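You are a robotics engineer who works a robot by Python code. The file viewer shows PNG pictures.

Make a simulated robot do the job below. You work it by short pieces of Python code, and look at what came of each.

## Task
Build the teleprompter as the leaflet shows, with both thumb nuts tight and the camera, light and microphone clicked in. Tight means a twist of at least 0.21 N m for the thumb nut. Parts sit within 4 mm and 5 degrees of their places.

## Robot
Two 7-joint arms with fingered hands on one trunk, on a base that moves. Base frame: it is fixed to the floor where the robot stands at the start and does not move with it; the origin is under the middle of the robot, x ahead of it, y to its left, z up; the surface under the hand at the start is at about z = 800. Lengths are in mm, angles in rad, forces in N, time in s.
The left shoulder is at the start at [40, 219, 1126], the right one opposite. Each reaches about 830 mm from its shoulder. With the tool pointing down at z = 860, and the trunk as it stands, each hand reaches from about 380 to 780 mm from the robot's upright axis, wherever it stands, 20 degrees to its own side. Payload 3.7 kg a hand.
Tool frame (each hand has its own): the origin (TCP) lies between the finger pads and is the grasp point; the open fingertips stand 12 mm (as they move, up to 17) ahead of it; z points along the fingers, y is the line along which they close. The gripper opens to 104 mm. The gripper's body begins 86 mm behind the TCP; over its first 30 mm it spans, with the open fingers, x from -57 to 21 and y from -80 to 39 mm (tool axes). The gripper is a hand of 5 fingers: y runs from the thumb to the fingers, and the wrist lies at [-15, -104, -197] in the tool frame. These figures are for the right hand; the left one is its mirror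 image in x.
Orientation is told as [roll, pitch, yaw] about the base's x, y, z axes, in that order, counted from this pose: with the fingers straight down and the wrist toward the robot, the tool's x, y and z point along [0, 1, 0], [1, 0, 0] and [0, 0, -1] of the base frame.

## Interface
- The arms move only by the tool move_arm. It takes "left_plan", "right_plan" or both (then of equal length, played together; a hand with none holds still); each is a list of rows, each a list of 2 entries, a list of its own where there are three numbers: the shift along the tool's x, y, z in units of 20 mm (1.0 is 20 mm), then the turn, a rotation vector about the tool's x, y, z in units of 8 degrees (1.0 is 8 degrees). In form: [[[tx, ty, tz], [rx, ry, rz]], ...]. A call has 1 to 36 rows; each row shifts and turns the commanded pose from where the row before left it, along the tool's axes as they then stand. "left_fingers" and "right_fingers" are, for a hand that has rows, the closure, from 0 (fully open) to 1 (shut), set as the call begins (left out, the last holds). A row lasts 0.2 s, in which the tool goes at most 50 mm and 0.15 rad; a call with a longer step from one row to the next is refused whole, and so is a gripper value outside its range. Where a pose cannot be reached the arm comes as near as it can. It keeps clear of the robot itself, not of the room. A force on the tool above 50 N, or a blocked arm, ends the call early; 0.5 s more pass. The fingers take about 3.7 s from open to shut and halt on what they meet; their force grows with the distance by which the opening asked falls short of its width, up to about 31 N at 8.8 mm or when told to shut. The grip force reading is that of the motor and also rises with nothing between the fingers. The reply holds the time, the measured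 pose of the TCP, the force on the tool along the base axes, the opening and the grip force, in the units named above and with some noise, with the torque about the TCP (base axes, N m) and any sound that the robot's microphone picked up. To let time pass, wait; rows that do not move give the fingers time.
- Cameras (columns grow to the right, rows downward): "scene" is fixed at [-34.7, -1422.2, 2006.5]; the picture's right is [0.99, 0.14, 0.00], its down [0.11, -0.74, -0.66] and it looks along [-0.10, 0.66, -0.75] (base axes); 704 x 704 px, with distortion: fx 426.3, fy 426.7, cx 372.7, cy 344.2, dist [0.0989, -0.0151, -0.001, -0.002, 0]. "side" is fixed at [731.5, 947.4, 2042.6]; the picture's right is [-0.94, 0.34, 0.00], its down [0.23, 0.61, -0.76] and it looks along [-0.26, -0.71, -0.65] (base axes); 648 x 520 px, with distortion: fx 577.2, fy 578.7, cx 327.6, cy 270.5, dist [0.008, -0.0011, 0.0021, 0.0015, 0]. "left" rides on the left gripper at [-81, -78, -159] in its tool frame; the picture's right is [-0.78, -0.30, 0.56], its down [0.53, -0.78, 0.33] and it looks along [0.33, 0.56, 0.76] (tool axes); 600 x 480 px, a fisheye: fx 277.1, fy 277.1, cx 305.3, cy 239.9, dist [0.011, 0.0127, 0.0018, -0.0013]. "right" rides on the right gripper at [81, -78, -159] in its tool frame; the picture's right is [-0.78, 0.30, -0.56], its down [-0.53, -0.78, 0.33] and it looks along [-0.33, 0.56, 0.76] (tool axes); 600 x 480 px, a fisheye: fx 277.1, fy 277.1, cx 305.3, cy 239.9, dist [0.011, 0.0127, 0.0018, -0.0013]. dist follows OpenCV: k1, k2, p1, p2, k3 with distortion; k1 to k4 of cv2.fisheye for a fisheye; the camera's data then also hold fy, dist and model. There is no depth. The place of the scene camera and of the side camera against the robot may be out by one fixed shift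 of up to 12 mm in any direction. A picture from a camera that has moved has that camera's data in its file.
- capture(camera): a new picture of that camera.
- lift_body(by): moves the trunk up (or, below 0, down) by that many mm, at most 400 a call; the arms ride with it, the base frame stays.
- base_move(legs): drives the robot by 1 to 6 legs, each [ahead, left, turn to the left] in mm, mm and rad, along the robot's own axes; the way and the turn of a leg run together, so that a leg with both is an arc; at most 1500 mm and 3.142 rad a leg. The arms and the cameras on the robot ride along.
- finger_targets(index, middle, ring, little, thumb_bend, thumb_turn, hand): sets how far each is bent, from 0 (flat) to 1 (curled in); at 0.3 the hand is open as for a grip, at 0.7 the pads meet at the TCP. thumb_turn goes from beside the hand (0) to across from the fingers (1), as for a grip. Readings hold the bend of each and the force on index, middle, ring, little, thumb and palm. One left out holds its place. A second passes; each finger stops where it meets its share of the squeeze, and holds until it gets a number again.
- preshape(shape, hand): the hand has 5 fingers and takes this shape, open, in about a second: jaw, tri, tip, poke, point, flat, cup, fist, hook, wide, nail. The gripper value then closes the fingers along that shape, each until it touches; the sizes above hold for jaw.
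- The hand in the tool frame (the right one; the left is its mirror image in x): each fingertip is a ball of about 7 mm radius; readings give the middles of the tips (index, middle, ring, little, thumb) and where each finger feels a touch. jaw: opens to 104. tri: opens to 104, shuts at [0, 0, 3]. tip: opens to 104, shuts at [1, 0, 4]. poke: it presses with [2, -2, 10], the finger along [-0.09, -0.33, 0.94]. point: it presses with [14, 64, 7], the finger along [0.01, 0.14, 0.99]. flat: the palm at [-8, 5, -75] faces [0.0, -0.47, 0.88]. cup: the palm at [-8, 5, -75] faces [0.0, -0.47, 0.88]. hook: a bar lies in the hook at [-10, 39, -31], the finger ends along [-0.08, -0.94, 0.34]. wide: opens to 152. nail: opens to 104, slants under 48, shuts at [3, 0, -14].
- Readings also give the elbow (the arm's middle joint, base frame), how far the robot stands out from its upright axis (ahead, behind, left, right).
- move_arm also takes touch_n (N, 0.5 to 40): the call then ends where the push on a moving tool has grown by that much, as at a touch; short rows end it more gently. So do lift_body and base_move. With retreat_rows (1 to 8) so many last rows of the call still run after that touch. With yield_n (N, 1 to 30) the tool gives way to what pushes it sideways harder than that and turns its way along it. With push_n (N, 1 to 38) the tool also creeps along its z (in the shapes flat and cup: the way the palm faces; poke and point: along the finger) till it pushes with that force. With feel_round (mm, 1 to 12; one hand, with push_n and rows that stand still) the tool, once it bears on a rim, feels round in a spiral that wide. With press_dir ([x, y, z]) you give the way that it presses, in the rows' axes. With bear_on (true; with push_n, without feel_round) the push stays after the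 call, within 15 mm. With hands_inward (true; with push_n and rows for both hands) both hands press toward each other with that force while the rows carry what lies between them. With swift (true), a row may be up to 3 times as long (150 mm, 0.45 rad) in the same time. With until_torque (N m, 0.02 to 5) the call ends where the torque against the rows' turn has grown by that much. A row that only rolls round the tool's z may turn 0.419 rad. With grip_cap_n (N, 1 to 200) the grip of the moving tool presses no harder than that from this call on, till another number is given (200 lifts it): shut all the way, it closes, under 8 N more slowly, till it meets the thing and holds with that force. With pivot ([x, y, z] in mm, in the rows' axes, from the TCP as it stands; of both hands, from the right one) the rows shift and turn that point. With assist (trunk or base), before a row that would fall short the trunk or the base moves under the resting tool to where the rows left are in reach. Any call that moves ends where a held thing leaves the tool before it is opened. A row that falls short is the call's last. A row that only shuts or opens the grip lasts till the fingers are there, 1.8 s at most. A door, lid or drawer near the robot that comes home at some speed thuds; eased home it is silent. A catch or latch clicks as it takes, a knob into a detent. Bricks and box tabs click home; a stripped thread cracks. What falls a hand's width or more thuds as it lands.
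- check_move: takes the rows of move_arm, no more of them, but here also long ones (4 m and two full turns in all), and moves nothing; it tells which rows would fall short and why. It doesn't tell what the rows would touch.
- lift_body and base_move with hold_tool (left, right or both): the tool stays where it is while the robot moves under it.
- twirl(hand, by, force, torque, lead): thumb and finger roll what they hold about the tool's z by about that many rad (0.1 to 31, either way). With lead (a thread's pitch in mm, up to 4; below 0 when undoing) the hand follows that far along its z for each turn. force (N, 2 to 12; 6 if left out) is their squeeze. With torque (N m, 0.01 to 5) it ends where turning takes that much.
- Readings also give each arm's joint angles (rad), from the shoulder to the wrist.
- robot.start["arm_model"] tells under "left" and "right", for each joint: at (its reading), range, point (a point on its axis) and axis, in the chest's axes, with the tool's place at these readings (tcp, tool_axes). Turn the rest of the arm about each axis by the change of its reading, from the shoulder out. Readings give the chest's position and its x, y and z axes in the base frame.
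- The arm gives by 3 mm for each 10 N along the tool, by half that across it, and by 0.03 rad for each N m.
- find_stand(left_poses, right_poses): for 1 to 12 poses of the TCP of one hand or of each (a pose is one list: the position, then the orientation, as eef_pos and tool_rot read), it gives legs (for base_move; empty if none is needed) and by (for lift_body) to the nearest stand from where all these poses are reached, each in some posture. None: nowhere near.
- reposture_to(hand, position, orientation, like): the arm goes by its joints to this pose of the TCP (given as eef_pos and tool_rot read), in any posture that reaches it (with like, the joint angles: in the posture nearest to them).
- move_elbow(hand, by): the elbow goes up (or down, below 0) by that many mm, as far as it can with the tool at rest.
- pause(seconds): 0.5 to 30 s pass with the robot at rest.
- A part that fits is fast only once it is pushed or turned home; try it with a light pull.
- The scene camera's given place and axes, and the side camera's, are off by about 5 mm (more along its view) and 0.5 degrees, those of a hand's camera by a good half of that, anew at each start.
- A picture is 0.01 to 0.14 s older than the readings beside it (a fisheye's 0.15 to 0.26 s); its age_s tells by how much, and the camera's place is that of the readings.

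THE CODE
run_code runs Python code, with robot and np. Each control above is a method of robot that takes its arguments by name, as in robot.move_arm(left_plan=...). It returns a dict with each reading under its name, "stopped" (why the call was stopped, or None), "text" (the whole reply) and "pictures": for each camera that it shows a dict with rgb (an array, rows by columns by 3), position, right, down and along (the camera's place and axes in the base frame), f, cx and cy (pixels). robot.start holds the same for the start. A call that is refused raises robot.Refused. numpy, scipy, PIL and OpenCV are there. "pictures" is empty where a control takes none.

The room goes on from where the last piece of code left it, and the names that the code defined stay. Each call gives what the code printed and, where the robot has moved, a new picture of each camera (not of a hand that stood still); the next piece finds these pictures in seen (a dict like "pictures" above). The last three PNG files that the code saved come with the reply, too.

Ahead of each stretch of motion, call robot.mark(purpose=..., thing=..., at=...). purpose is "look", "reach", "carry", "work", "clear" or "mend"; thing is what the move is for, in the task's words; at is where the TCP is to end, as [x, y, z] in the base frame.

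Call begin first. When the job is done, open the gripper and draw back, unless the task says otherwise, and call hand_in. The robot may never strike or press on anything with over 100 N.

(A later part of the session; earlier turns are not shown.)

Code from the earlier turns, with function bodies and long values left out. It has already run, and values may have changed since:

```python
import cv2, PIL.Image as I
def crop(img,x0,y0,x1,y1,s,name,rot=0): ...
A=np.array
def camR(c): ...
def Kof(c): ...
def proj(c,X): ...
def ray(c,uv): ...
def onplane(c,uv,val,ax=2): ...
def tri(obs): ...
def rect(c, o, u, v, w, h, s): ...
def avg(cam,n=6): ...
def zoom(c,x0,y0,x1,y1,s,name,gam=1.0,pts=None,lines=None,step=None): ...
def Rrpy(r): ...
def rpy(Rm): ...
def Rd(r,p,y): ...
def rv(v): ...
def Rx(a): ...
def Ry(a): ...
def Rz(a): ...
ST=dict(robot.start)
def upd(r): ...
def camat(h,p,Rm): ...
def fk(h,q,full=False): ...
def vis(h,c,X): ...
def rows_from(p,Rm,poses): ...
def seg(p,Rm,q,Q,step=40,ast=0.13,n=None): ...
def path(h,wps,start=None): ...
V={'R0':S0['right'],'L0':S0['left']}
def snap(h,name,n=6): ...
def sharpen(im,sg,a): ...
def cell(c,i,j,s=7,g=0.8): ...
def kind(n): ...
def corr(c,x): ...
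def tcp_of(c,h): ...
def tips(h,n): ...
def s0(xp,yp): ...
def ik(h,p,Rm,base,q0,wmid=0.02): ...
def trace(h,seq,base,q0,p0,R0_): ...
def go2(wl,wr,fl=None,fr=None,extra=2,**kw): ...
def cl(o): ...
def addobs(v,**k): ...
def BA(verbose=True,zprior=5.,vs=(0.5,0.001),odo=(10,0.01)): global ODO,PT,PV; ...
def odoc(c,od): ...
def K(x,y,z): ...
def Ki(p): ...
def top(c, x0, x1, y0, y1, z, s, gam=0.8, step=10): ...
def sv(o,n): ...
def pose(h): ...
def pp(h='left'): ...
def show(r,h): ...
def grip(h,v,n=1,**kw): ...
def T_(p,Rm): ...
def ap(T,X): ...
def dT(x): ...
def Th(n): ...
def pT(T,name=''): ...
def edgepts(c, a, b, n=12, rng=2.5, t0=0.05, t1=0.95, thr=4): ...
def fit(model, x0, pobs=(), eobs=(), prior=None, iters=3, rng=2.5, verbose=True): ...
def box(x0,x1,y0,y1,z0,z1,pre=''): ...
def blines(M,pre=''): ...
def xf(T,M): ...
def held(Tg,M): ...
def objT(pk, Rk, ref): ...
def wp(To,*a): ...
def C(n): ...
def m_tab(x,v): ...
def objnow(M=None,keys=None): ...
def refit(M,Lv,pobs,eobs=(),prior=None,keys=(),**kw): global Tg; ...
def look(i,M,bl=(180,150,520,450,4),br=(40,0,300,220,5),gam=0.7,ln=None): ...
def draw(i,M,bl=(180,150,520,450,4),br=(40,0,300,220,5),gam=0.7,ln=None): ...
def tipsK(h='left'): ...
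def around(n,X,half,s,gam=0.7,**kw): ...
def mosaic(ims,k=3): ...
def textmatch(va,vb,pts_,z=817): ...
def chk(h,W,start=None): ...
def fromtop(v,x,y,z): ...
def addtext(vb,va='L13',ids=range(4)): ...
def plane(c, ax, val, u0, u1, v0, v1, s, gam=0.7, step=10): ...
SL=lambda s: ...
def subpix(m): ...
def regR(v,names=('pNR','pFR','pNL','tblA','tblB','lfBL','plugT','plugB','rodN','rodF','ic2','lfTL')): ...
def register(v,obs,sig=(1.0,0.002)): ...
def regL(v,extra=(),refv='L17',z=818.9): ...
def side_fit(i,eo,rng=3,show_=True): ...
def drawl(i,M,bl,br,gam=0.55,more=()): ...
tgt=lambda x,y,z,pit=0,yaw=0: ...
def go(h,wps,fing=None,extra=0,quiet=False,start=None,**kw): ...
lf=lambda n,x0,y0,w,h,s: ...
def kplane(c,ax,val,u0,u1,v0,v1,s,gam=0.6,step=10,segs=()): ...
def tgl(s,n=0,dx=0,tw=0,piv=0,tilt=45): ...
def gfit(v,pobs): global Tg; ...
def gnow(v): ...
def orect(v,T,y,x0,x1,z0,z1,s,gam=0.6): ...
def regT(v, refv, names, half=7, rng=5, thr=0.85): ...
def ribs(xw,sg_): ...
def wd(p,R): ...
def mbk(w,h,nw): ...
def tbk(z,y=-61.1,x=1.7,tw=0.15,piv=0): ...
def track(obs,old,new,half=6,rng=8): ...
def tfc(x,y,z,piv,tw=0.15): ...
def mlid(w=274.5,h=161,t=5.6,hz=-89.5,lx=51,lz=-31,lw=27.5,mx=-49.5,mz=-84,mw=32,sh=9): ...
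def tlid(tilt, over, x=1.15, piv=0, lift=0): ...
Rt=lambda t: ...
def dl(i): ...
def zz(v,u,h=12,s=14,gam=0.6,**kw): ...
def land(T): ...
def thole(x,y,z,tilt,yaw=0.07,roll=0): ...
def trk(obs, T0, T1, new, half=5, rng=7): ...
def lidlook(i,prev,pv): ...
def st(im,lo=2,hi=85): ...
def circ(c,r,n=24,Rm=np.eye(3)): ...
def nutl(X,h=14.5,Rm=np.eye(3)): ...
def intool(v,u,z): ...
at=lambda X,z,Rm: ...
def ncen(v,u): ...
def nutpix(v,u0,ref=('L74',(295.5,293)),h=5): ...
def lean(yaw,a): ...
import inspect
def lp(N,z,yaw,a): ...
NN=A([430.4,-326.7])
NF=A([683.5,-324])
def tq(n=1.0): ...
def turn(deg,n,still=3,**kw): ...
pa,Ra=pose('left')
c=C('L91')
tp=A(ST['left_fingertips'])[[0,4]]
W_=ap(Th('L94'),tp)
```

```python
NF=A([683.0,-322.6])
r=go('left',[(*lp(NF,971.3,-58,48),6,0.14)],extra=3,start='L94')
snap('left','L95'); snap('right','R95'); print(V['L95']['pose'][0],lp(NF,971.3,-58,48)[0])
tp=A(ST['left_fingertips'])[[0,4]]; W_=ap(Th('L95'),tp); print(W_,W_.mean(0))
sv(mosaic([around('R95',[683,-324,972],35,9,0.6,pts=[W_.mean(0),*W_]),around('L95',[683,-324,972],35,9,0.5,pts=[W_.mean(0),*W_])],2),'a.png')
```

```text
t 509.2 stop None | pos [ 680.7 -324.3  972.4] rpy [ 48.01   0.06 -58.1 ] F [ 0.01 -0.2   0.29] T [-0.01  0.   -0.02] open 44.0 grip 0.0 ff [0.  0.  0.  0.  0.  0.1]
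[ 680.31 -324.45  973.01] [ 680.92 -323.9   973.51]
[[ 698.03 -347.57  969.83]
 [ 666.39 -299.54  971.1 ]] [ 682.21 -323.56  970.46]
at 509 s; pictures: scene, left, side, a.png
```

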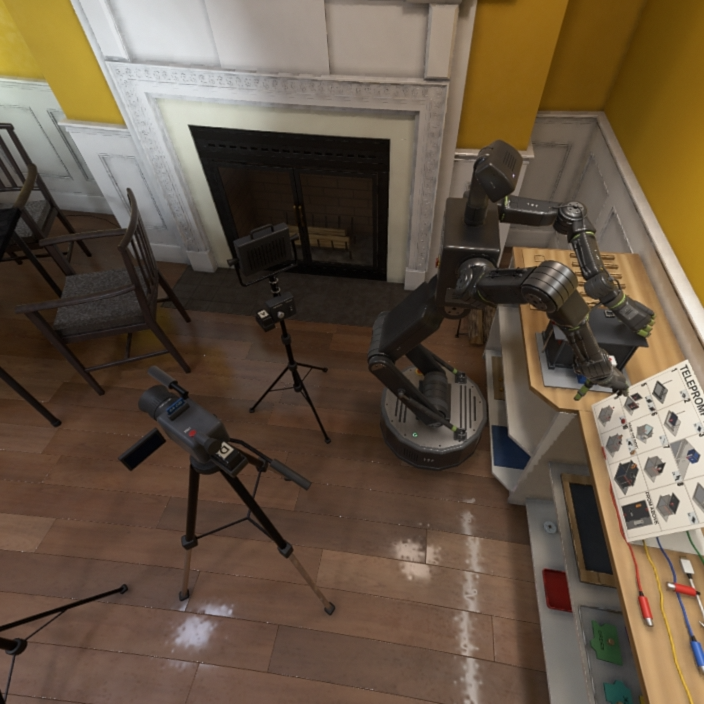

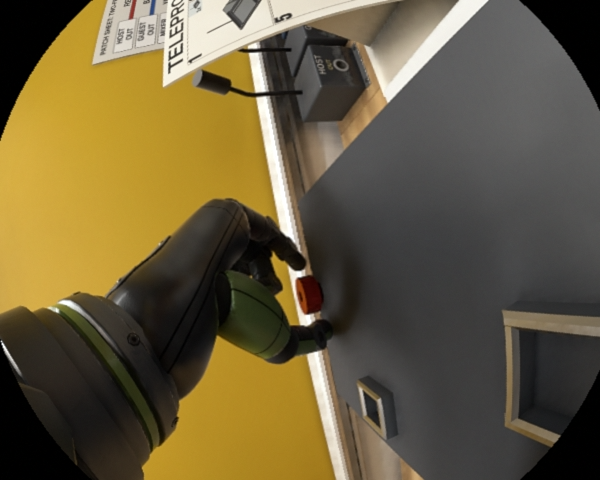

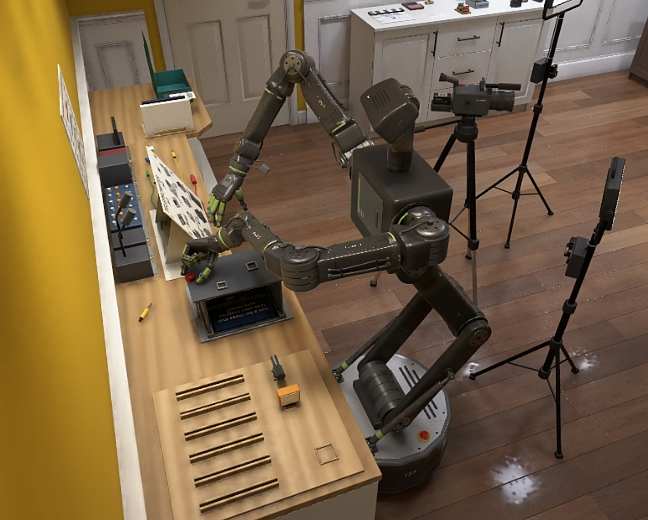

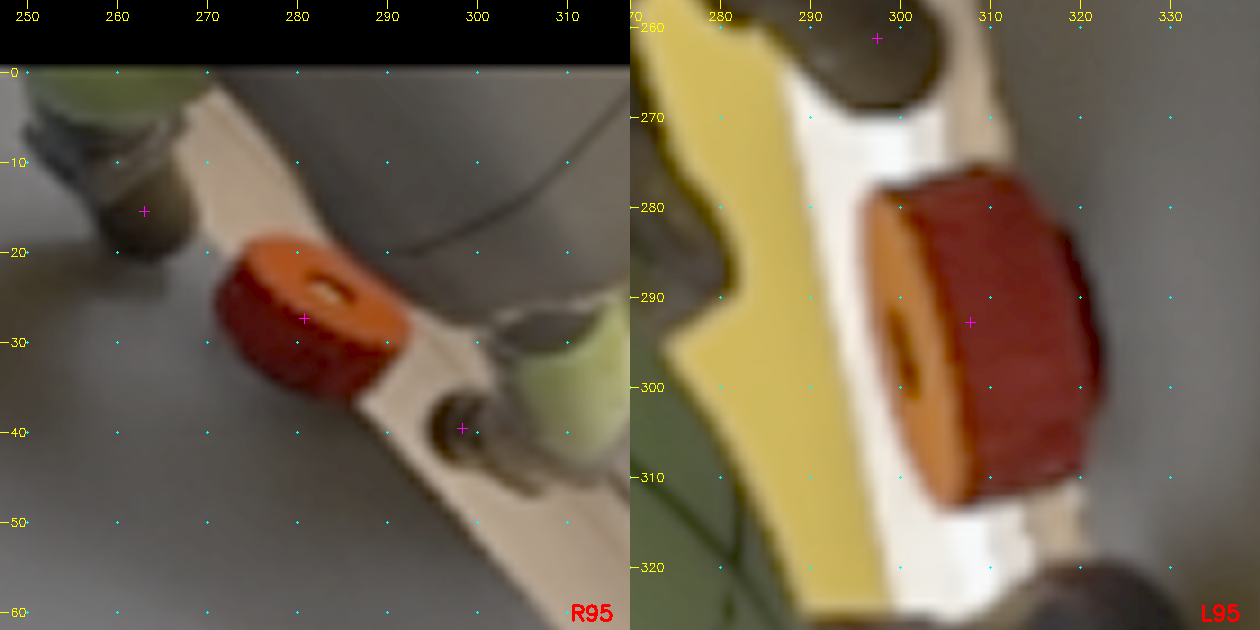

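```python
cs=avg('side',10); V['side95']=cs
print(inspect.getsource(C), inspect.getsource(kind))
def reddia(v,c0,d):
    im=V[v]['rgb'].astype(np.float32); d=A(d)/np.linalg.norm(d); n=A([d[1],-d[0]]); out=[]
    ts=np.arange(-26,26,0.1)
    for off in (5,7,9):
        P=A(c0)+n*off+ts[:,None]*d
        g=cv2.remap((im/255)**2.2,P[:,0].astype(np.float32)[None],P[:,1].astype(np.float32)[None],cv2.INTER_LINEAR)[0]
        rr=(g[:,0]+1e-3)/(g[:,1]+g[:,0]+2e-3); m=ts[rr>0.72]; out.append((round(m.min(),1),round(m.max(),1),round(m.max()-m.min(),1)))
    return out
print(reddia('L91',(301,294.8),(9.4,36.9)));print(reddia('L95',(300.8,296),(8.4,35.2)));print(reddia('L94',(325.2,290),(9.2,36.3)))
sv(zoom(cs,170,250,220,300,16,None,0.7,step=5),'a.png')
```

```text
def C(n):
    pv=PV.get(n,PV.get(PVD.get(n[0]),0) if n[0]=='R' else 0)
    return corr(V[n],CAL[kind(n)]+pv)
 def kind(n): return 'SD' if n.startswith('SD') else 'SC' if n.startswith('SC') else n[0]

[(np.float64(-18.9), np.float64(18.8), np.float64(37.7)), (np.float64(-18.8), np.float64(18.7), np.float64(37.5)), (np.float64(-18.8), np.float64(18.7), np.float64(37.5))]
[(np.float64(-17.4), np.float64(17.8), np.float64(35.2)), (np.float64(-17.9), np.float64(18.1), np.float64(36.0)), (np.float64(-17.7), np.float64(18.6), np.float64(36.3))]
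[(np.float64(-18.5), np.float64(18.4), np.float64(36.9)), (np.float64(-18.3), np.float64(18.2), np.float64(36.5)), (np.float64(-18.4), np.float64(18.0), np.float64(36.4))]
at 509 s; pictures: a.png
```

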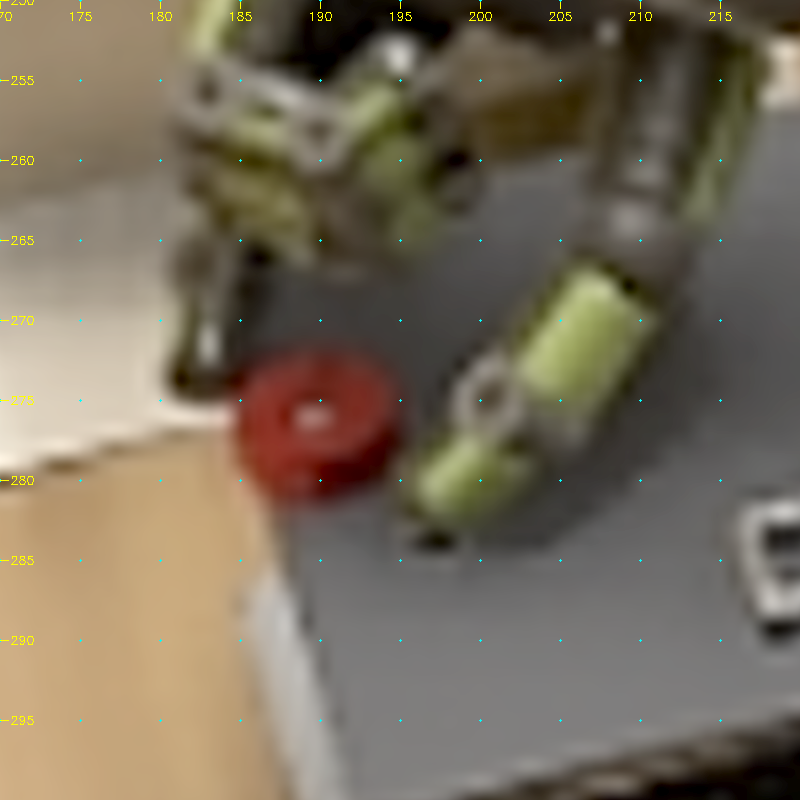

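```python
robot.mark(purpose="work",thing="far thumb nut",at=[682,-323,973])
pa,Ra=V['L95']['pose']
r=go('left',[(pa+[2.0,1.3,0.2],Ra,2,0.1)],fing=1.0,extra=7,start='L95'); print(ST['left_fingertips'])
if r['left_grip_force']<28: r=grip('left',1.0,2)
for i in range(9):
    r=turn(8,3,still=2)
    tz=r['left_ft_torque'][2]; Fm=A(r['left_mean force']); tp=A(ST['left_fingertips'])[[0,4]]
    if tz>=0.30 or np.linalg.norm(Fm)>8 or abs(tp[:,0]).max()>4.5 or r['stopped']: break
snap('left','L96'); snap('right','R96')
sv(mosaic([around('R96',[683,-324,972],35,9,0.6),around('L96',[683,-324,972],35,9,0.5)],2),'a.png')
```

```text
t 511.5 stop None | pos [ 683.7 -323.8  972.5] rpy [ 48.01  -0.06 -58.1 ] F [ 0.18 -0.11  0.06] T [ 0.01 -0.01 -0.03] open 19.6 grip 31.4 ff [27.7  0.1  0.   0.  27.9  0. ]
    left_touch: [[0.9, 13.3, 4.1], -, -, -, [0.1, -14.3, 2.3]]
[[0.5, 15.7, 4.1], [8.2, -4.9, -54.8], [23.7, -6.2, -62.6], [35.7, -7.8, -68.0], [-0.3, -17.8, 1.5]]
t 512.6 stop None | pos [ 683.9 -323.   972.4] rpy [ 48.07  -0.17 -65.66] F [ 1.74 -0.1   0.6 ] T [-0.02  0.02  0.04] open 19.2 grip 30.9 ff [28.   0.1  0.   0.1 27.5  0. ]
    left_touch: [[-0.2, 14.0, 4.1], -, -, -, [-0.9, -12.9, 1.7]]
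   tips [[0.0, 16.8, 3.9], [-0.3, -16.7, 2.0]]
t 514.0 stop None | pos [ 684.  -322.7  972.5] rpy [ 48.01  -0.4  -73.91] F [0.68 0.47 1.58] T [0.01 0.01 0.08] open 19.1 grip 31.0 ff [27.6  0.   0.1  0.  28.2  0. ]
    left_touch: [[0.1, 13.9, 4.1], -, -, -, [-0.8, -13.3, 2.7]]
   tips [[0.0, 16.8, 3.9], [-0.5, -18.1, 2.0]]
t 515.0 stop None | pos [ 683.1 -323.3  973.4] rpy [ 48.07   0.06 -81.59] F [1.93 0.29 1.35] T [ 0.02 -0.07  0.14] open 18.9 grip 30.9 ff [27.4  0.   0.   0.  28.3  0.1]
    left_touch: [[0.4, 14.5, 4.1], -, -, -, [-1.3, -12.5, 2.8]]
   tips [[0.1, 18.2, 4.0], [-0.5, -18.1, 2.0]]
t 516.1 stop None | pos [ 683.2 -323.2  973.3] rpy [ 47.96  -0.34 -89.67] F [0.76 0.29 0.75] T [0.02 0.02 0.13] open 18.9 grip 30.7 ff [27.6  0.   0.1  0.  28.3  0. ]
    left_touch: [[-0.5, 14.2, 3.9], -, -, -, [-1.5, -12.9, 2.2]]
   tips [[0.1, 18.2, 4.0], [-0.5, -18.1, 2.0]]
t 517.3 stop None | pos [ 683.5 -323.1  973.3] rpy [ 47.9   -0.17 -97.52] F [ 0.43 -0.26  0.85] T [0.   0.01 0.18] open 18.9 grip 30.6 ff [28.2  0.   0.   0.  28.1  0.1]
    left_touch: [[-0.3, 14.3, 3.8], -, -, -, [-0.7, -11.9, 2.9]]
   tips [[0.1, 18.2, 4.0], [-0.5, -18.1, 2.0]]
t 518.9 stop None | pos [ 683.4 -323.2  973. ] rpy [  47.67   -0.11 -105.77] F [0.85 0.33 0.65] T [-0.06 -0.01  0.16] open 19.3 grip 31.3 ff [27.8  0.   0.   0.1 28.3  0. ]
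    left_touch: [[-0.7, 14.1, 4.3], -, -, -, [0.1, -12.1, 1.3]]
   tips [[0.1, 18.2, 4.0], [-0.5, -17.4, 2.2]]
t 520.0 stop None | pos [ 683.5 -322.3  972.6] rpy [  48.13   -0.34 -113.56] F [ 2.74 -0.39  1.36] T [-0.07  0.03  0.19] open 19.3 grip 31.0 ff [28.2  0.   0.1  0.  27.8  0. ]
    left_touch: [[0.0, 14.2, 3.9], -, -, -, [-0.1, -12.1, 2.3]]
   tips [[0.1, 18.2, 4.0], [-0.5, -17.4, 2.2]]
t 521.1 stop None | pos [ 683.4 -322.   972.5] rpy [  47.73   -0.4  -121.7 ] F [ 2.83 -1.32  2.3 ] T [-0.09 -0.01  0.25] open 19.3 grip 31.0 ff [28.8  0.   0.1  0.  28.2  0. ]
    left_touch: [[0.2, 13.6, 3.6], -, -, -, [0.7, -12.1, 1.9]]
   tips [[0.1, 18.2, 4.0], [-0.5, -17.4, 2.2]]
t 522.2 stop None | pos [ 683.7 -321.8  972.7] rpy [  47.78   -0.23 -129.49] F [ 1.58 -1.11  0.69] T [-0.01  0.    0.29] open 19.2 grip 31.2 ff [28.9  0.1  0.1  0.  28.7  0. ]
    left_touch: [[-0.8, 13.8, 3.8], -, -, -, [1.2, -11.6, 2.0]]
   tips [[0.1, 18.2, 4.0], [-0.5, -17.4, 2.2]]
at 522 s; pictures: scene, left, side, a.png
```

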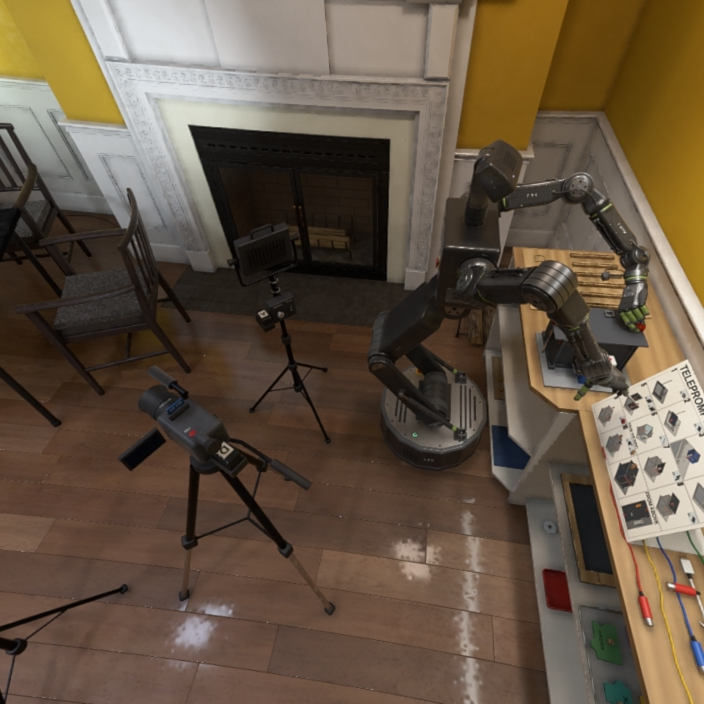

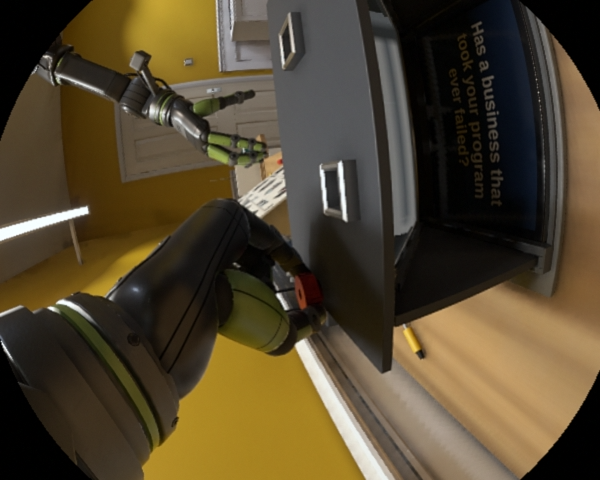

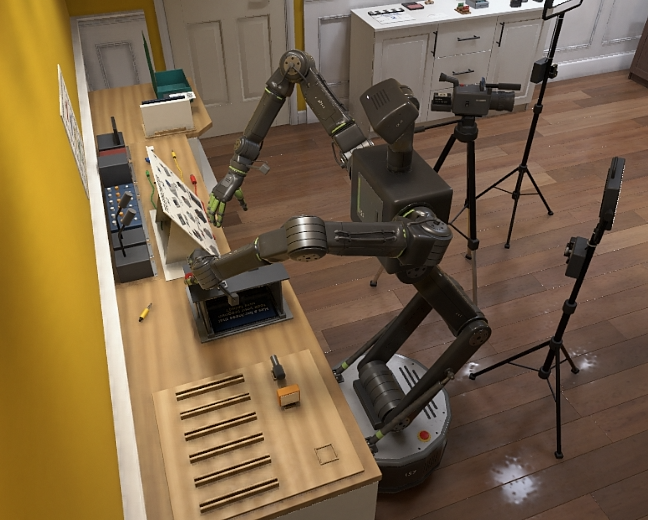

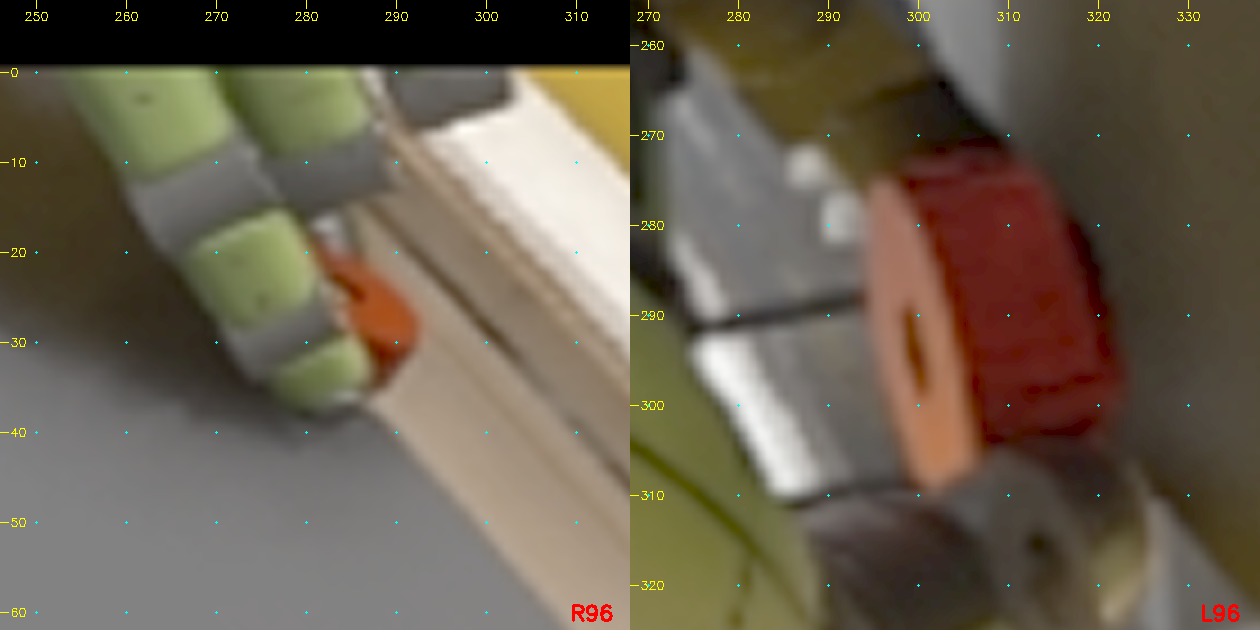

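```python
r=turn(8,3,still=2)
r=upd(robot.pause(seconds=0.5)); show(r,'left')
print(r['text'])
```

```text
t 523.3 stop None | pos [ 683.4 -320.6  972.2] rpy [  47.84   -0.23 -137.45] F [ 2.01 -1.24  1.66] T [-0.06 -0.01  0.29] open 19.7 grip 30.5 ff [29.6  0.   0.   0.  29.   0. ]
    left_touch: [[0.2, 13.7, 3.5], -, -, -, [0.2, -11.4, 1.5]]
   tips [[0.1, 18.2, 4.0], [-0.5, -17.4, 2.2]]
t 523.8 stop None | pos [ 683.4 -320.6  972.1] rpy [  47.84   -0.23 -137.34] F [ 2.17 -1.41  1.67] T [-0.05  0.04  0.3 ] open 20.0 grip 31.0 ff [30.   0.1  0.   0.1 29.2  0. ]
    left_touch: [[-0.5, 15.6, 4.3], -, -, -, [-0.5, -12.3, 1.6]]
t: 523.8
left_eef_pos: [683.4, -320.6, 972.1]
left_tool_rot: [0.835, -0.004, -2.397]
left_contact_force: [2.0, -1.7, 1.3]
left_mean force: [2.17, -1.41, 1.67]
left_ft_torque: [-0.05, 0.04, 0.3]
left_opening: 20.0
left_grip_force: 31.0
left_shape: tip
left_bend: [0.61, 1.0, 1.0, 1.0, 0.61, 1.0]
left_finger forces: [30.0, 0.1, 0.0, 0.1, 29.2, 0.0]
left_fingertips: [[0.1, 18.2, 4.0], [8.5, -3.4, -57.7], [25.0, -4.8, -66.2], [36.7, -4.9, -70.8], [-0.5, -17.4, 2.2]]
left_touch: [[-0.5, 15.6, 4.3], -, -, -, [-0.5, -12.3, 1.6]]
left_joint angles: [1.81, 0.003, -2.492, 0.937, 0.494, 0.881, 0.276]
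left_elbow: [437.2, -16.3, 1246.7]
right_eef_pos: [505.1, -594.7, 954.9]
right_tool_rot: [0.001, 0.002, 0.486]
right_contact_force: [-1.1, -0.2, -0.8]
right_mean force: [-0.42, 0.39, -0.02]
right_ft_torque: [-0.01, 0.01, -0.02]
right_opening: 103.5
right_grip_force: 0.1
right_shape: jaw
right_bend: [0.3, 0.3, 0.3, 0.3, 0.3, 0.97]
right_finger forces: [0.1, 0.1, 0.1, 0.1, 0.0, 0.0]
right_fingertips: [[5.8, 58.2, 3.3], [-10.6, 58.8, 4.3], [-28.5, 58.6, -0.6], [-42.6, 56.9, -19.2], [-0.7, -58.9, 2.2]]
right_joint angles: [-0.428, 2.414, -0.346, 2.007, -2.393, -0.23, -1.934]
right_elbow: [241.2, -657.4, 1390.5]
trunk travel left (down, up): [-423.0, 49.0]
robot x, y, heading: [84.5, -225.9, 0.002]
stands out: [630.0, 327.0, 281.0, 508.0]
chest position: [89.2, -223.9, 1186.0]
chest axes: [[1.0, 0.0031, -0.0027], [-0.0031, 1.0, 0.002], [0.0027, -0.002, 1.0]]
at 524 s; pictures: scene, left, side
```

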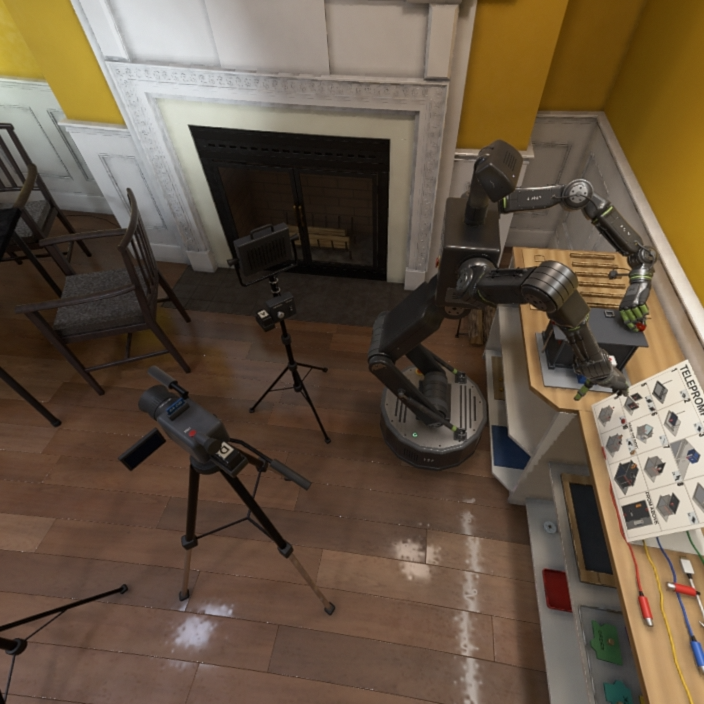

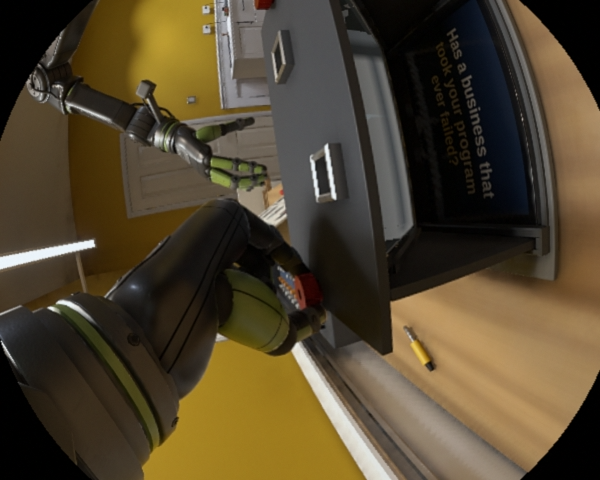

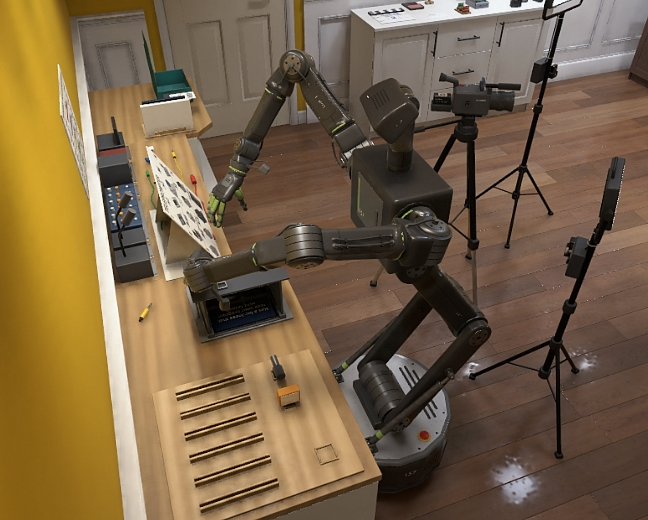

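```python
vs=['L43','L44','L45','L66','L67','L82','L84','L39','L58']
for v in vs: print(v,C(v)['position'].round(),proj(C(v),[510,85,840]).round(),proj(C(v),[519,-5,835]).round())
sv(mosaic([around(v,[510,85,835],45,5,0.7) for v in vs],3),'a.png')
sv(mosaic([around(v,[519,-5,830],45,5,0.7) for v in vs],3),'b.png')
```

```text
L43 [ 599.  105. 1111.] [[562. 223.]] [[488. 172.]]
L44 [ 600.  105. 1065.] [[572. 205.]] [[483. 150.]]
L45 [ 600.  105. 1065.] [[572. 206.]] [[483. 150.]]
L66 [ 494.   84. 1011.] [[461. 317.]] [[569. 225.]]
L67 [497.  81. 985.] [[454. 323.]] [[579. 217.]]
L82 [447.  45. 999.] [[368. 280.]] [[481. 194.]]
L84 [446.  45. 984.] [[359. 272.]] [[480. 180.]]
L39 [ 627.  -81. 1254.] [[206. 147.]] [[248. 182.]]
L58 [ 620. -131. 1141.] [[10. 46.]] [[70. 82.]]
at 524 s; pictures: a.png, b.png
```

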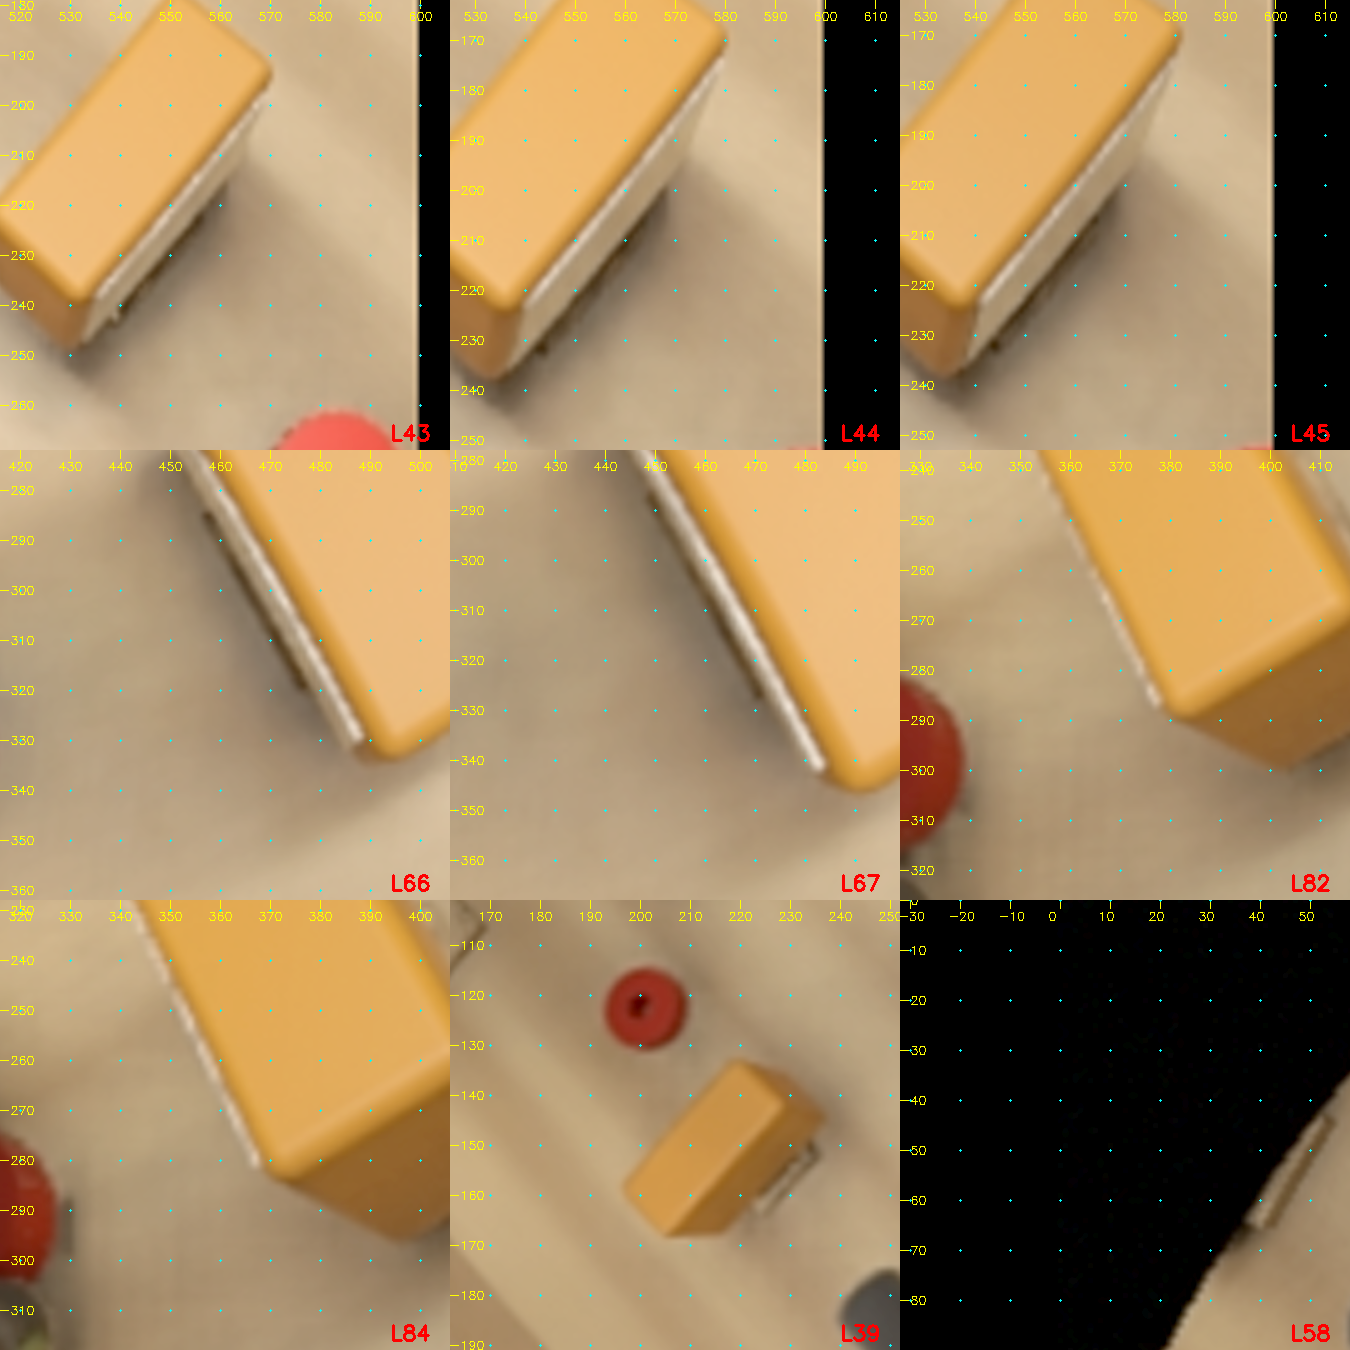

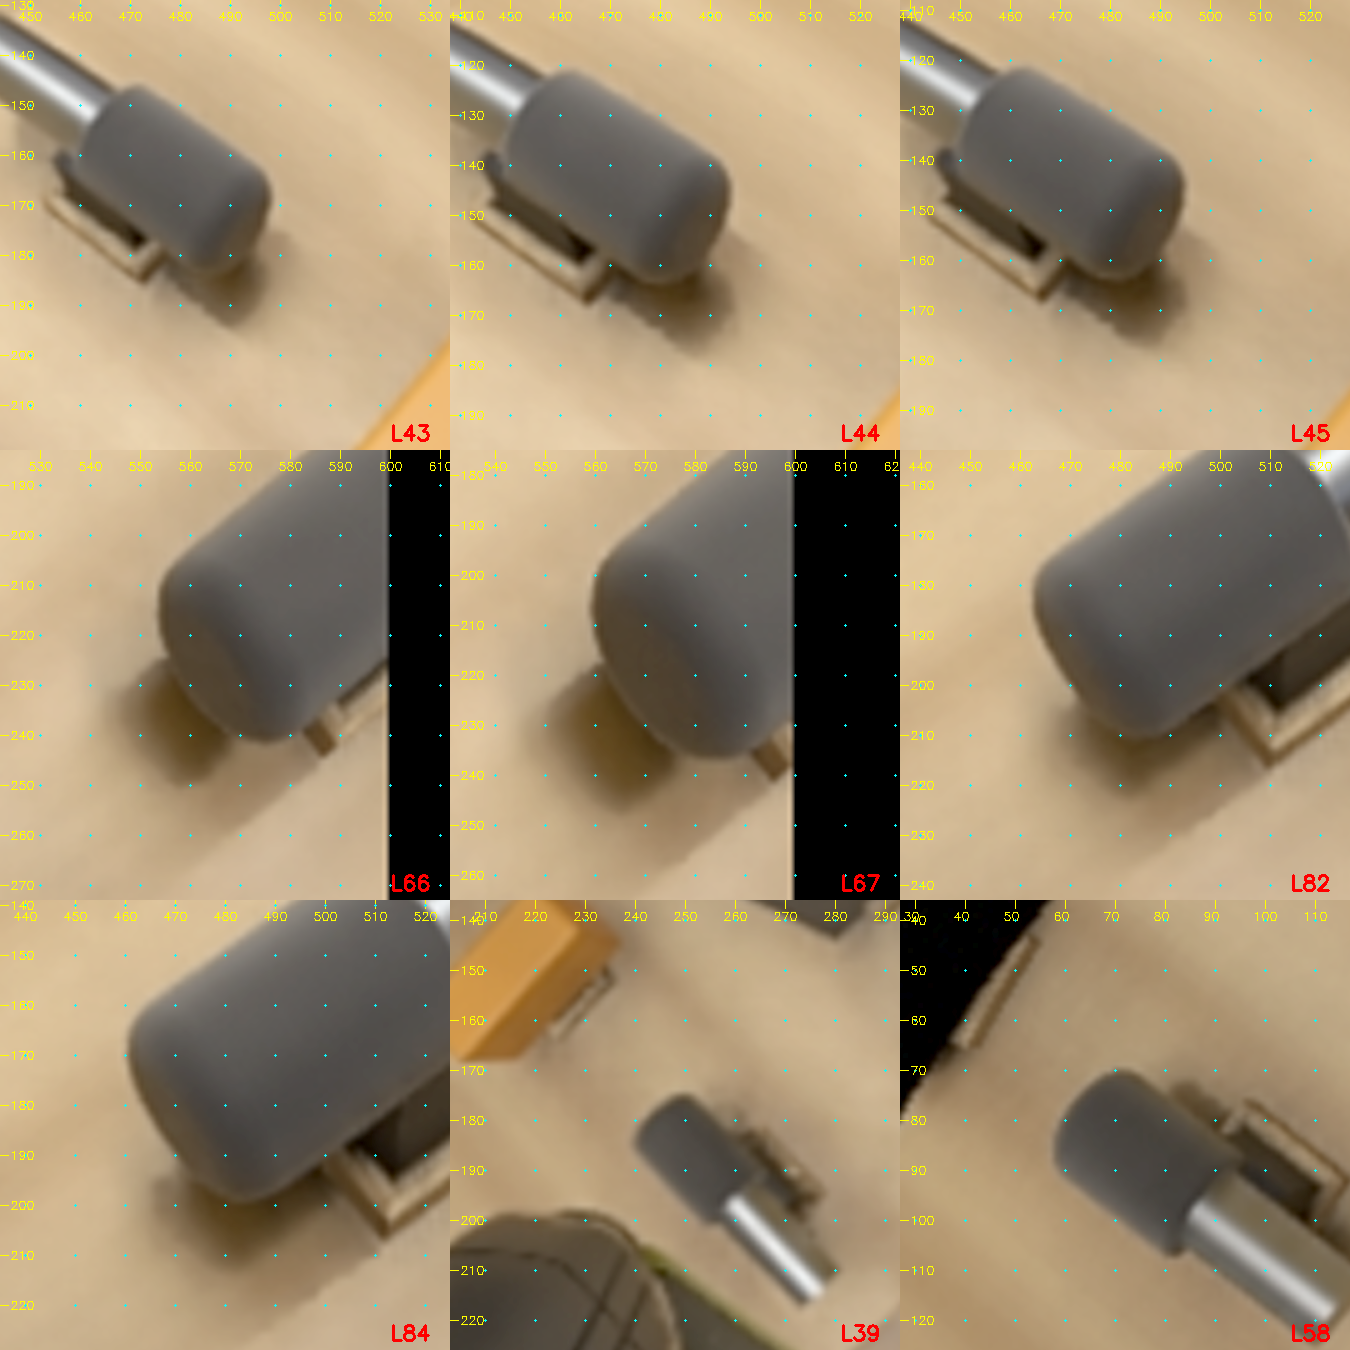

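```python
for nm,X in (('light',[510,85,830]),('mic',[519,-15,825])):
    out=[]
    for v in V:
        if v[0] not in 'LR': continue
        try: c=C(v)
        except Exception: continue
        d=c['position']-A(X); u=proj(c,X)[0]
        if 15<u[0]<585 and 15<u[1]<465 and np.hypot(u[0]-305,u[1]-240)<305 and np.dot(-d,c['along'])>0 and np.linalg.norm(d)<480: out.append('%s d%d el%d az%d'%(v,np.linalg.norm(d),np.degrees(np.arcsin(d[2]/np.linalg.norm(d))),np.degrees(np.arctan2(d[1],d[0]))))
    print(nm,out)
```

```text
light ['L0 d414 el75 az-167', 'L1 d414 el75 az-167', 'L2 d469 el58 az-94', 'L4 d436 el35 az-37', 'L5 d437 el35 az-37', 'L6 d463 el39 az-37', 'L11 d434 el34 az-66', 'L12 d388 el27 az-65', 'L13 d391 el27 az-66', 'L14 d208 el55 az-71', 'L18 d373 el41 az116', 'L19 d335 el35 az115', 'L20 d376 el45 az116', 'L24 d424 el50 az-22', 'L30 d442 el48 az-8', 'L36 d420 el51 az5', 'L39 d470 el64 az-54', 'L40 d456 el61 az-59', 'L41 d446 el57 az-60', 'L42 d430 el42 az-68', 'L43 d295 el72 az12', 'L44 d251 el68 az12', 'L45 d252 el68 az12', 'L66 d181 el84 az-176', 'L67 d156 el85 az-161', 'L68 d156 el84 az-173', 'L69 d156 el84 az-174', 'L82 d184 el66 az-147', 'L83 d172 el64 az-147', 'L84 d171 el64 az-148']
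mic ['L0 d428 el71 az145', 'L1 d427 el71 az145', 'L2 d431 el70 az-100', 'L3 d440 el47 az-23', 'L4 d392 el40 az-23', 'L5 d393 el41 az-23', 'L6 d423 el45 az-23', 'L7 d464 el41 az-70', 'L8 d441 el40 az-68', 'L9 d444 el41 az-69', 'L10 d422 el40 az-65', 'L11 d364 el43 az-59', 'L12 d311 el35 az-57', 'L13 d314 el35 az-58', 'L14 d179 el80 az-21', 'L18 d452 el33 az110', 'L19 d420 el28 az110', 'L20 d451 el37 az110', 'L24 d410 el53 az0', 'L39 d447 el73 az-31', 'L40 d428 el71 az-40', 'L41 d411 el68 az-44', 'L42 d369 el52 az-61', 'L43 d320 el63 az56', 'L44 d279 el58 az55', 'L45 d279 el58 az55', 'L58 d351 el64 az-48', 'L59 d333 el63 az-44', 'L60 d309 el62 az-40', 'L61 d310 el62 az-39', 'L62 d283 el62 az-33', 'L63 d288 el65 az-30', 'L66 d212 el61 az104', 'L82 d197 el61 az140', 'L83 d185 el59 az140', 'L84 d185 el59 az140']
at 524 s; pictures: none, as the robot has not moved
```

```python
sv(mosaic([around(v,[510,85,832],h,s,0.6) for v,h,s in [('L12',35,8),('L19',35,8),('L4',35,8),('L14',70,4),('L82',70,4),('L66',70,4)]],3),'a.png')
sv(mosaic([around(v,[519,-25,828],h,s,0.6) for v,h,s in [('L12',40,7),('L19',35,8),('L4',40,7),('L14',70,4),('L82',70,4),('L62',56,5)]],3),'b.png')
```

```text
at 524 s; pictures: a.png, b.png
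```

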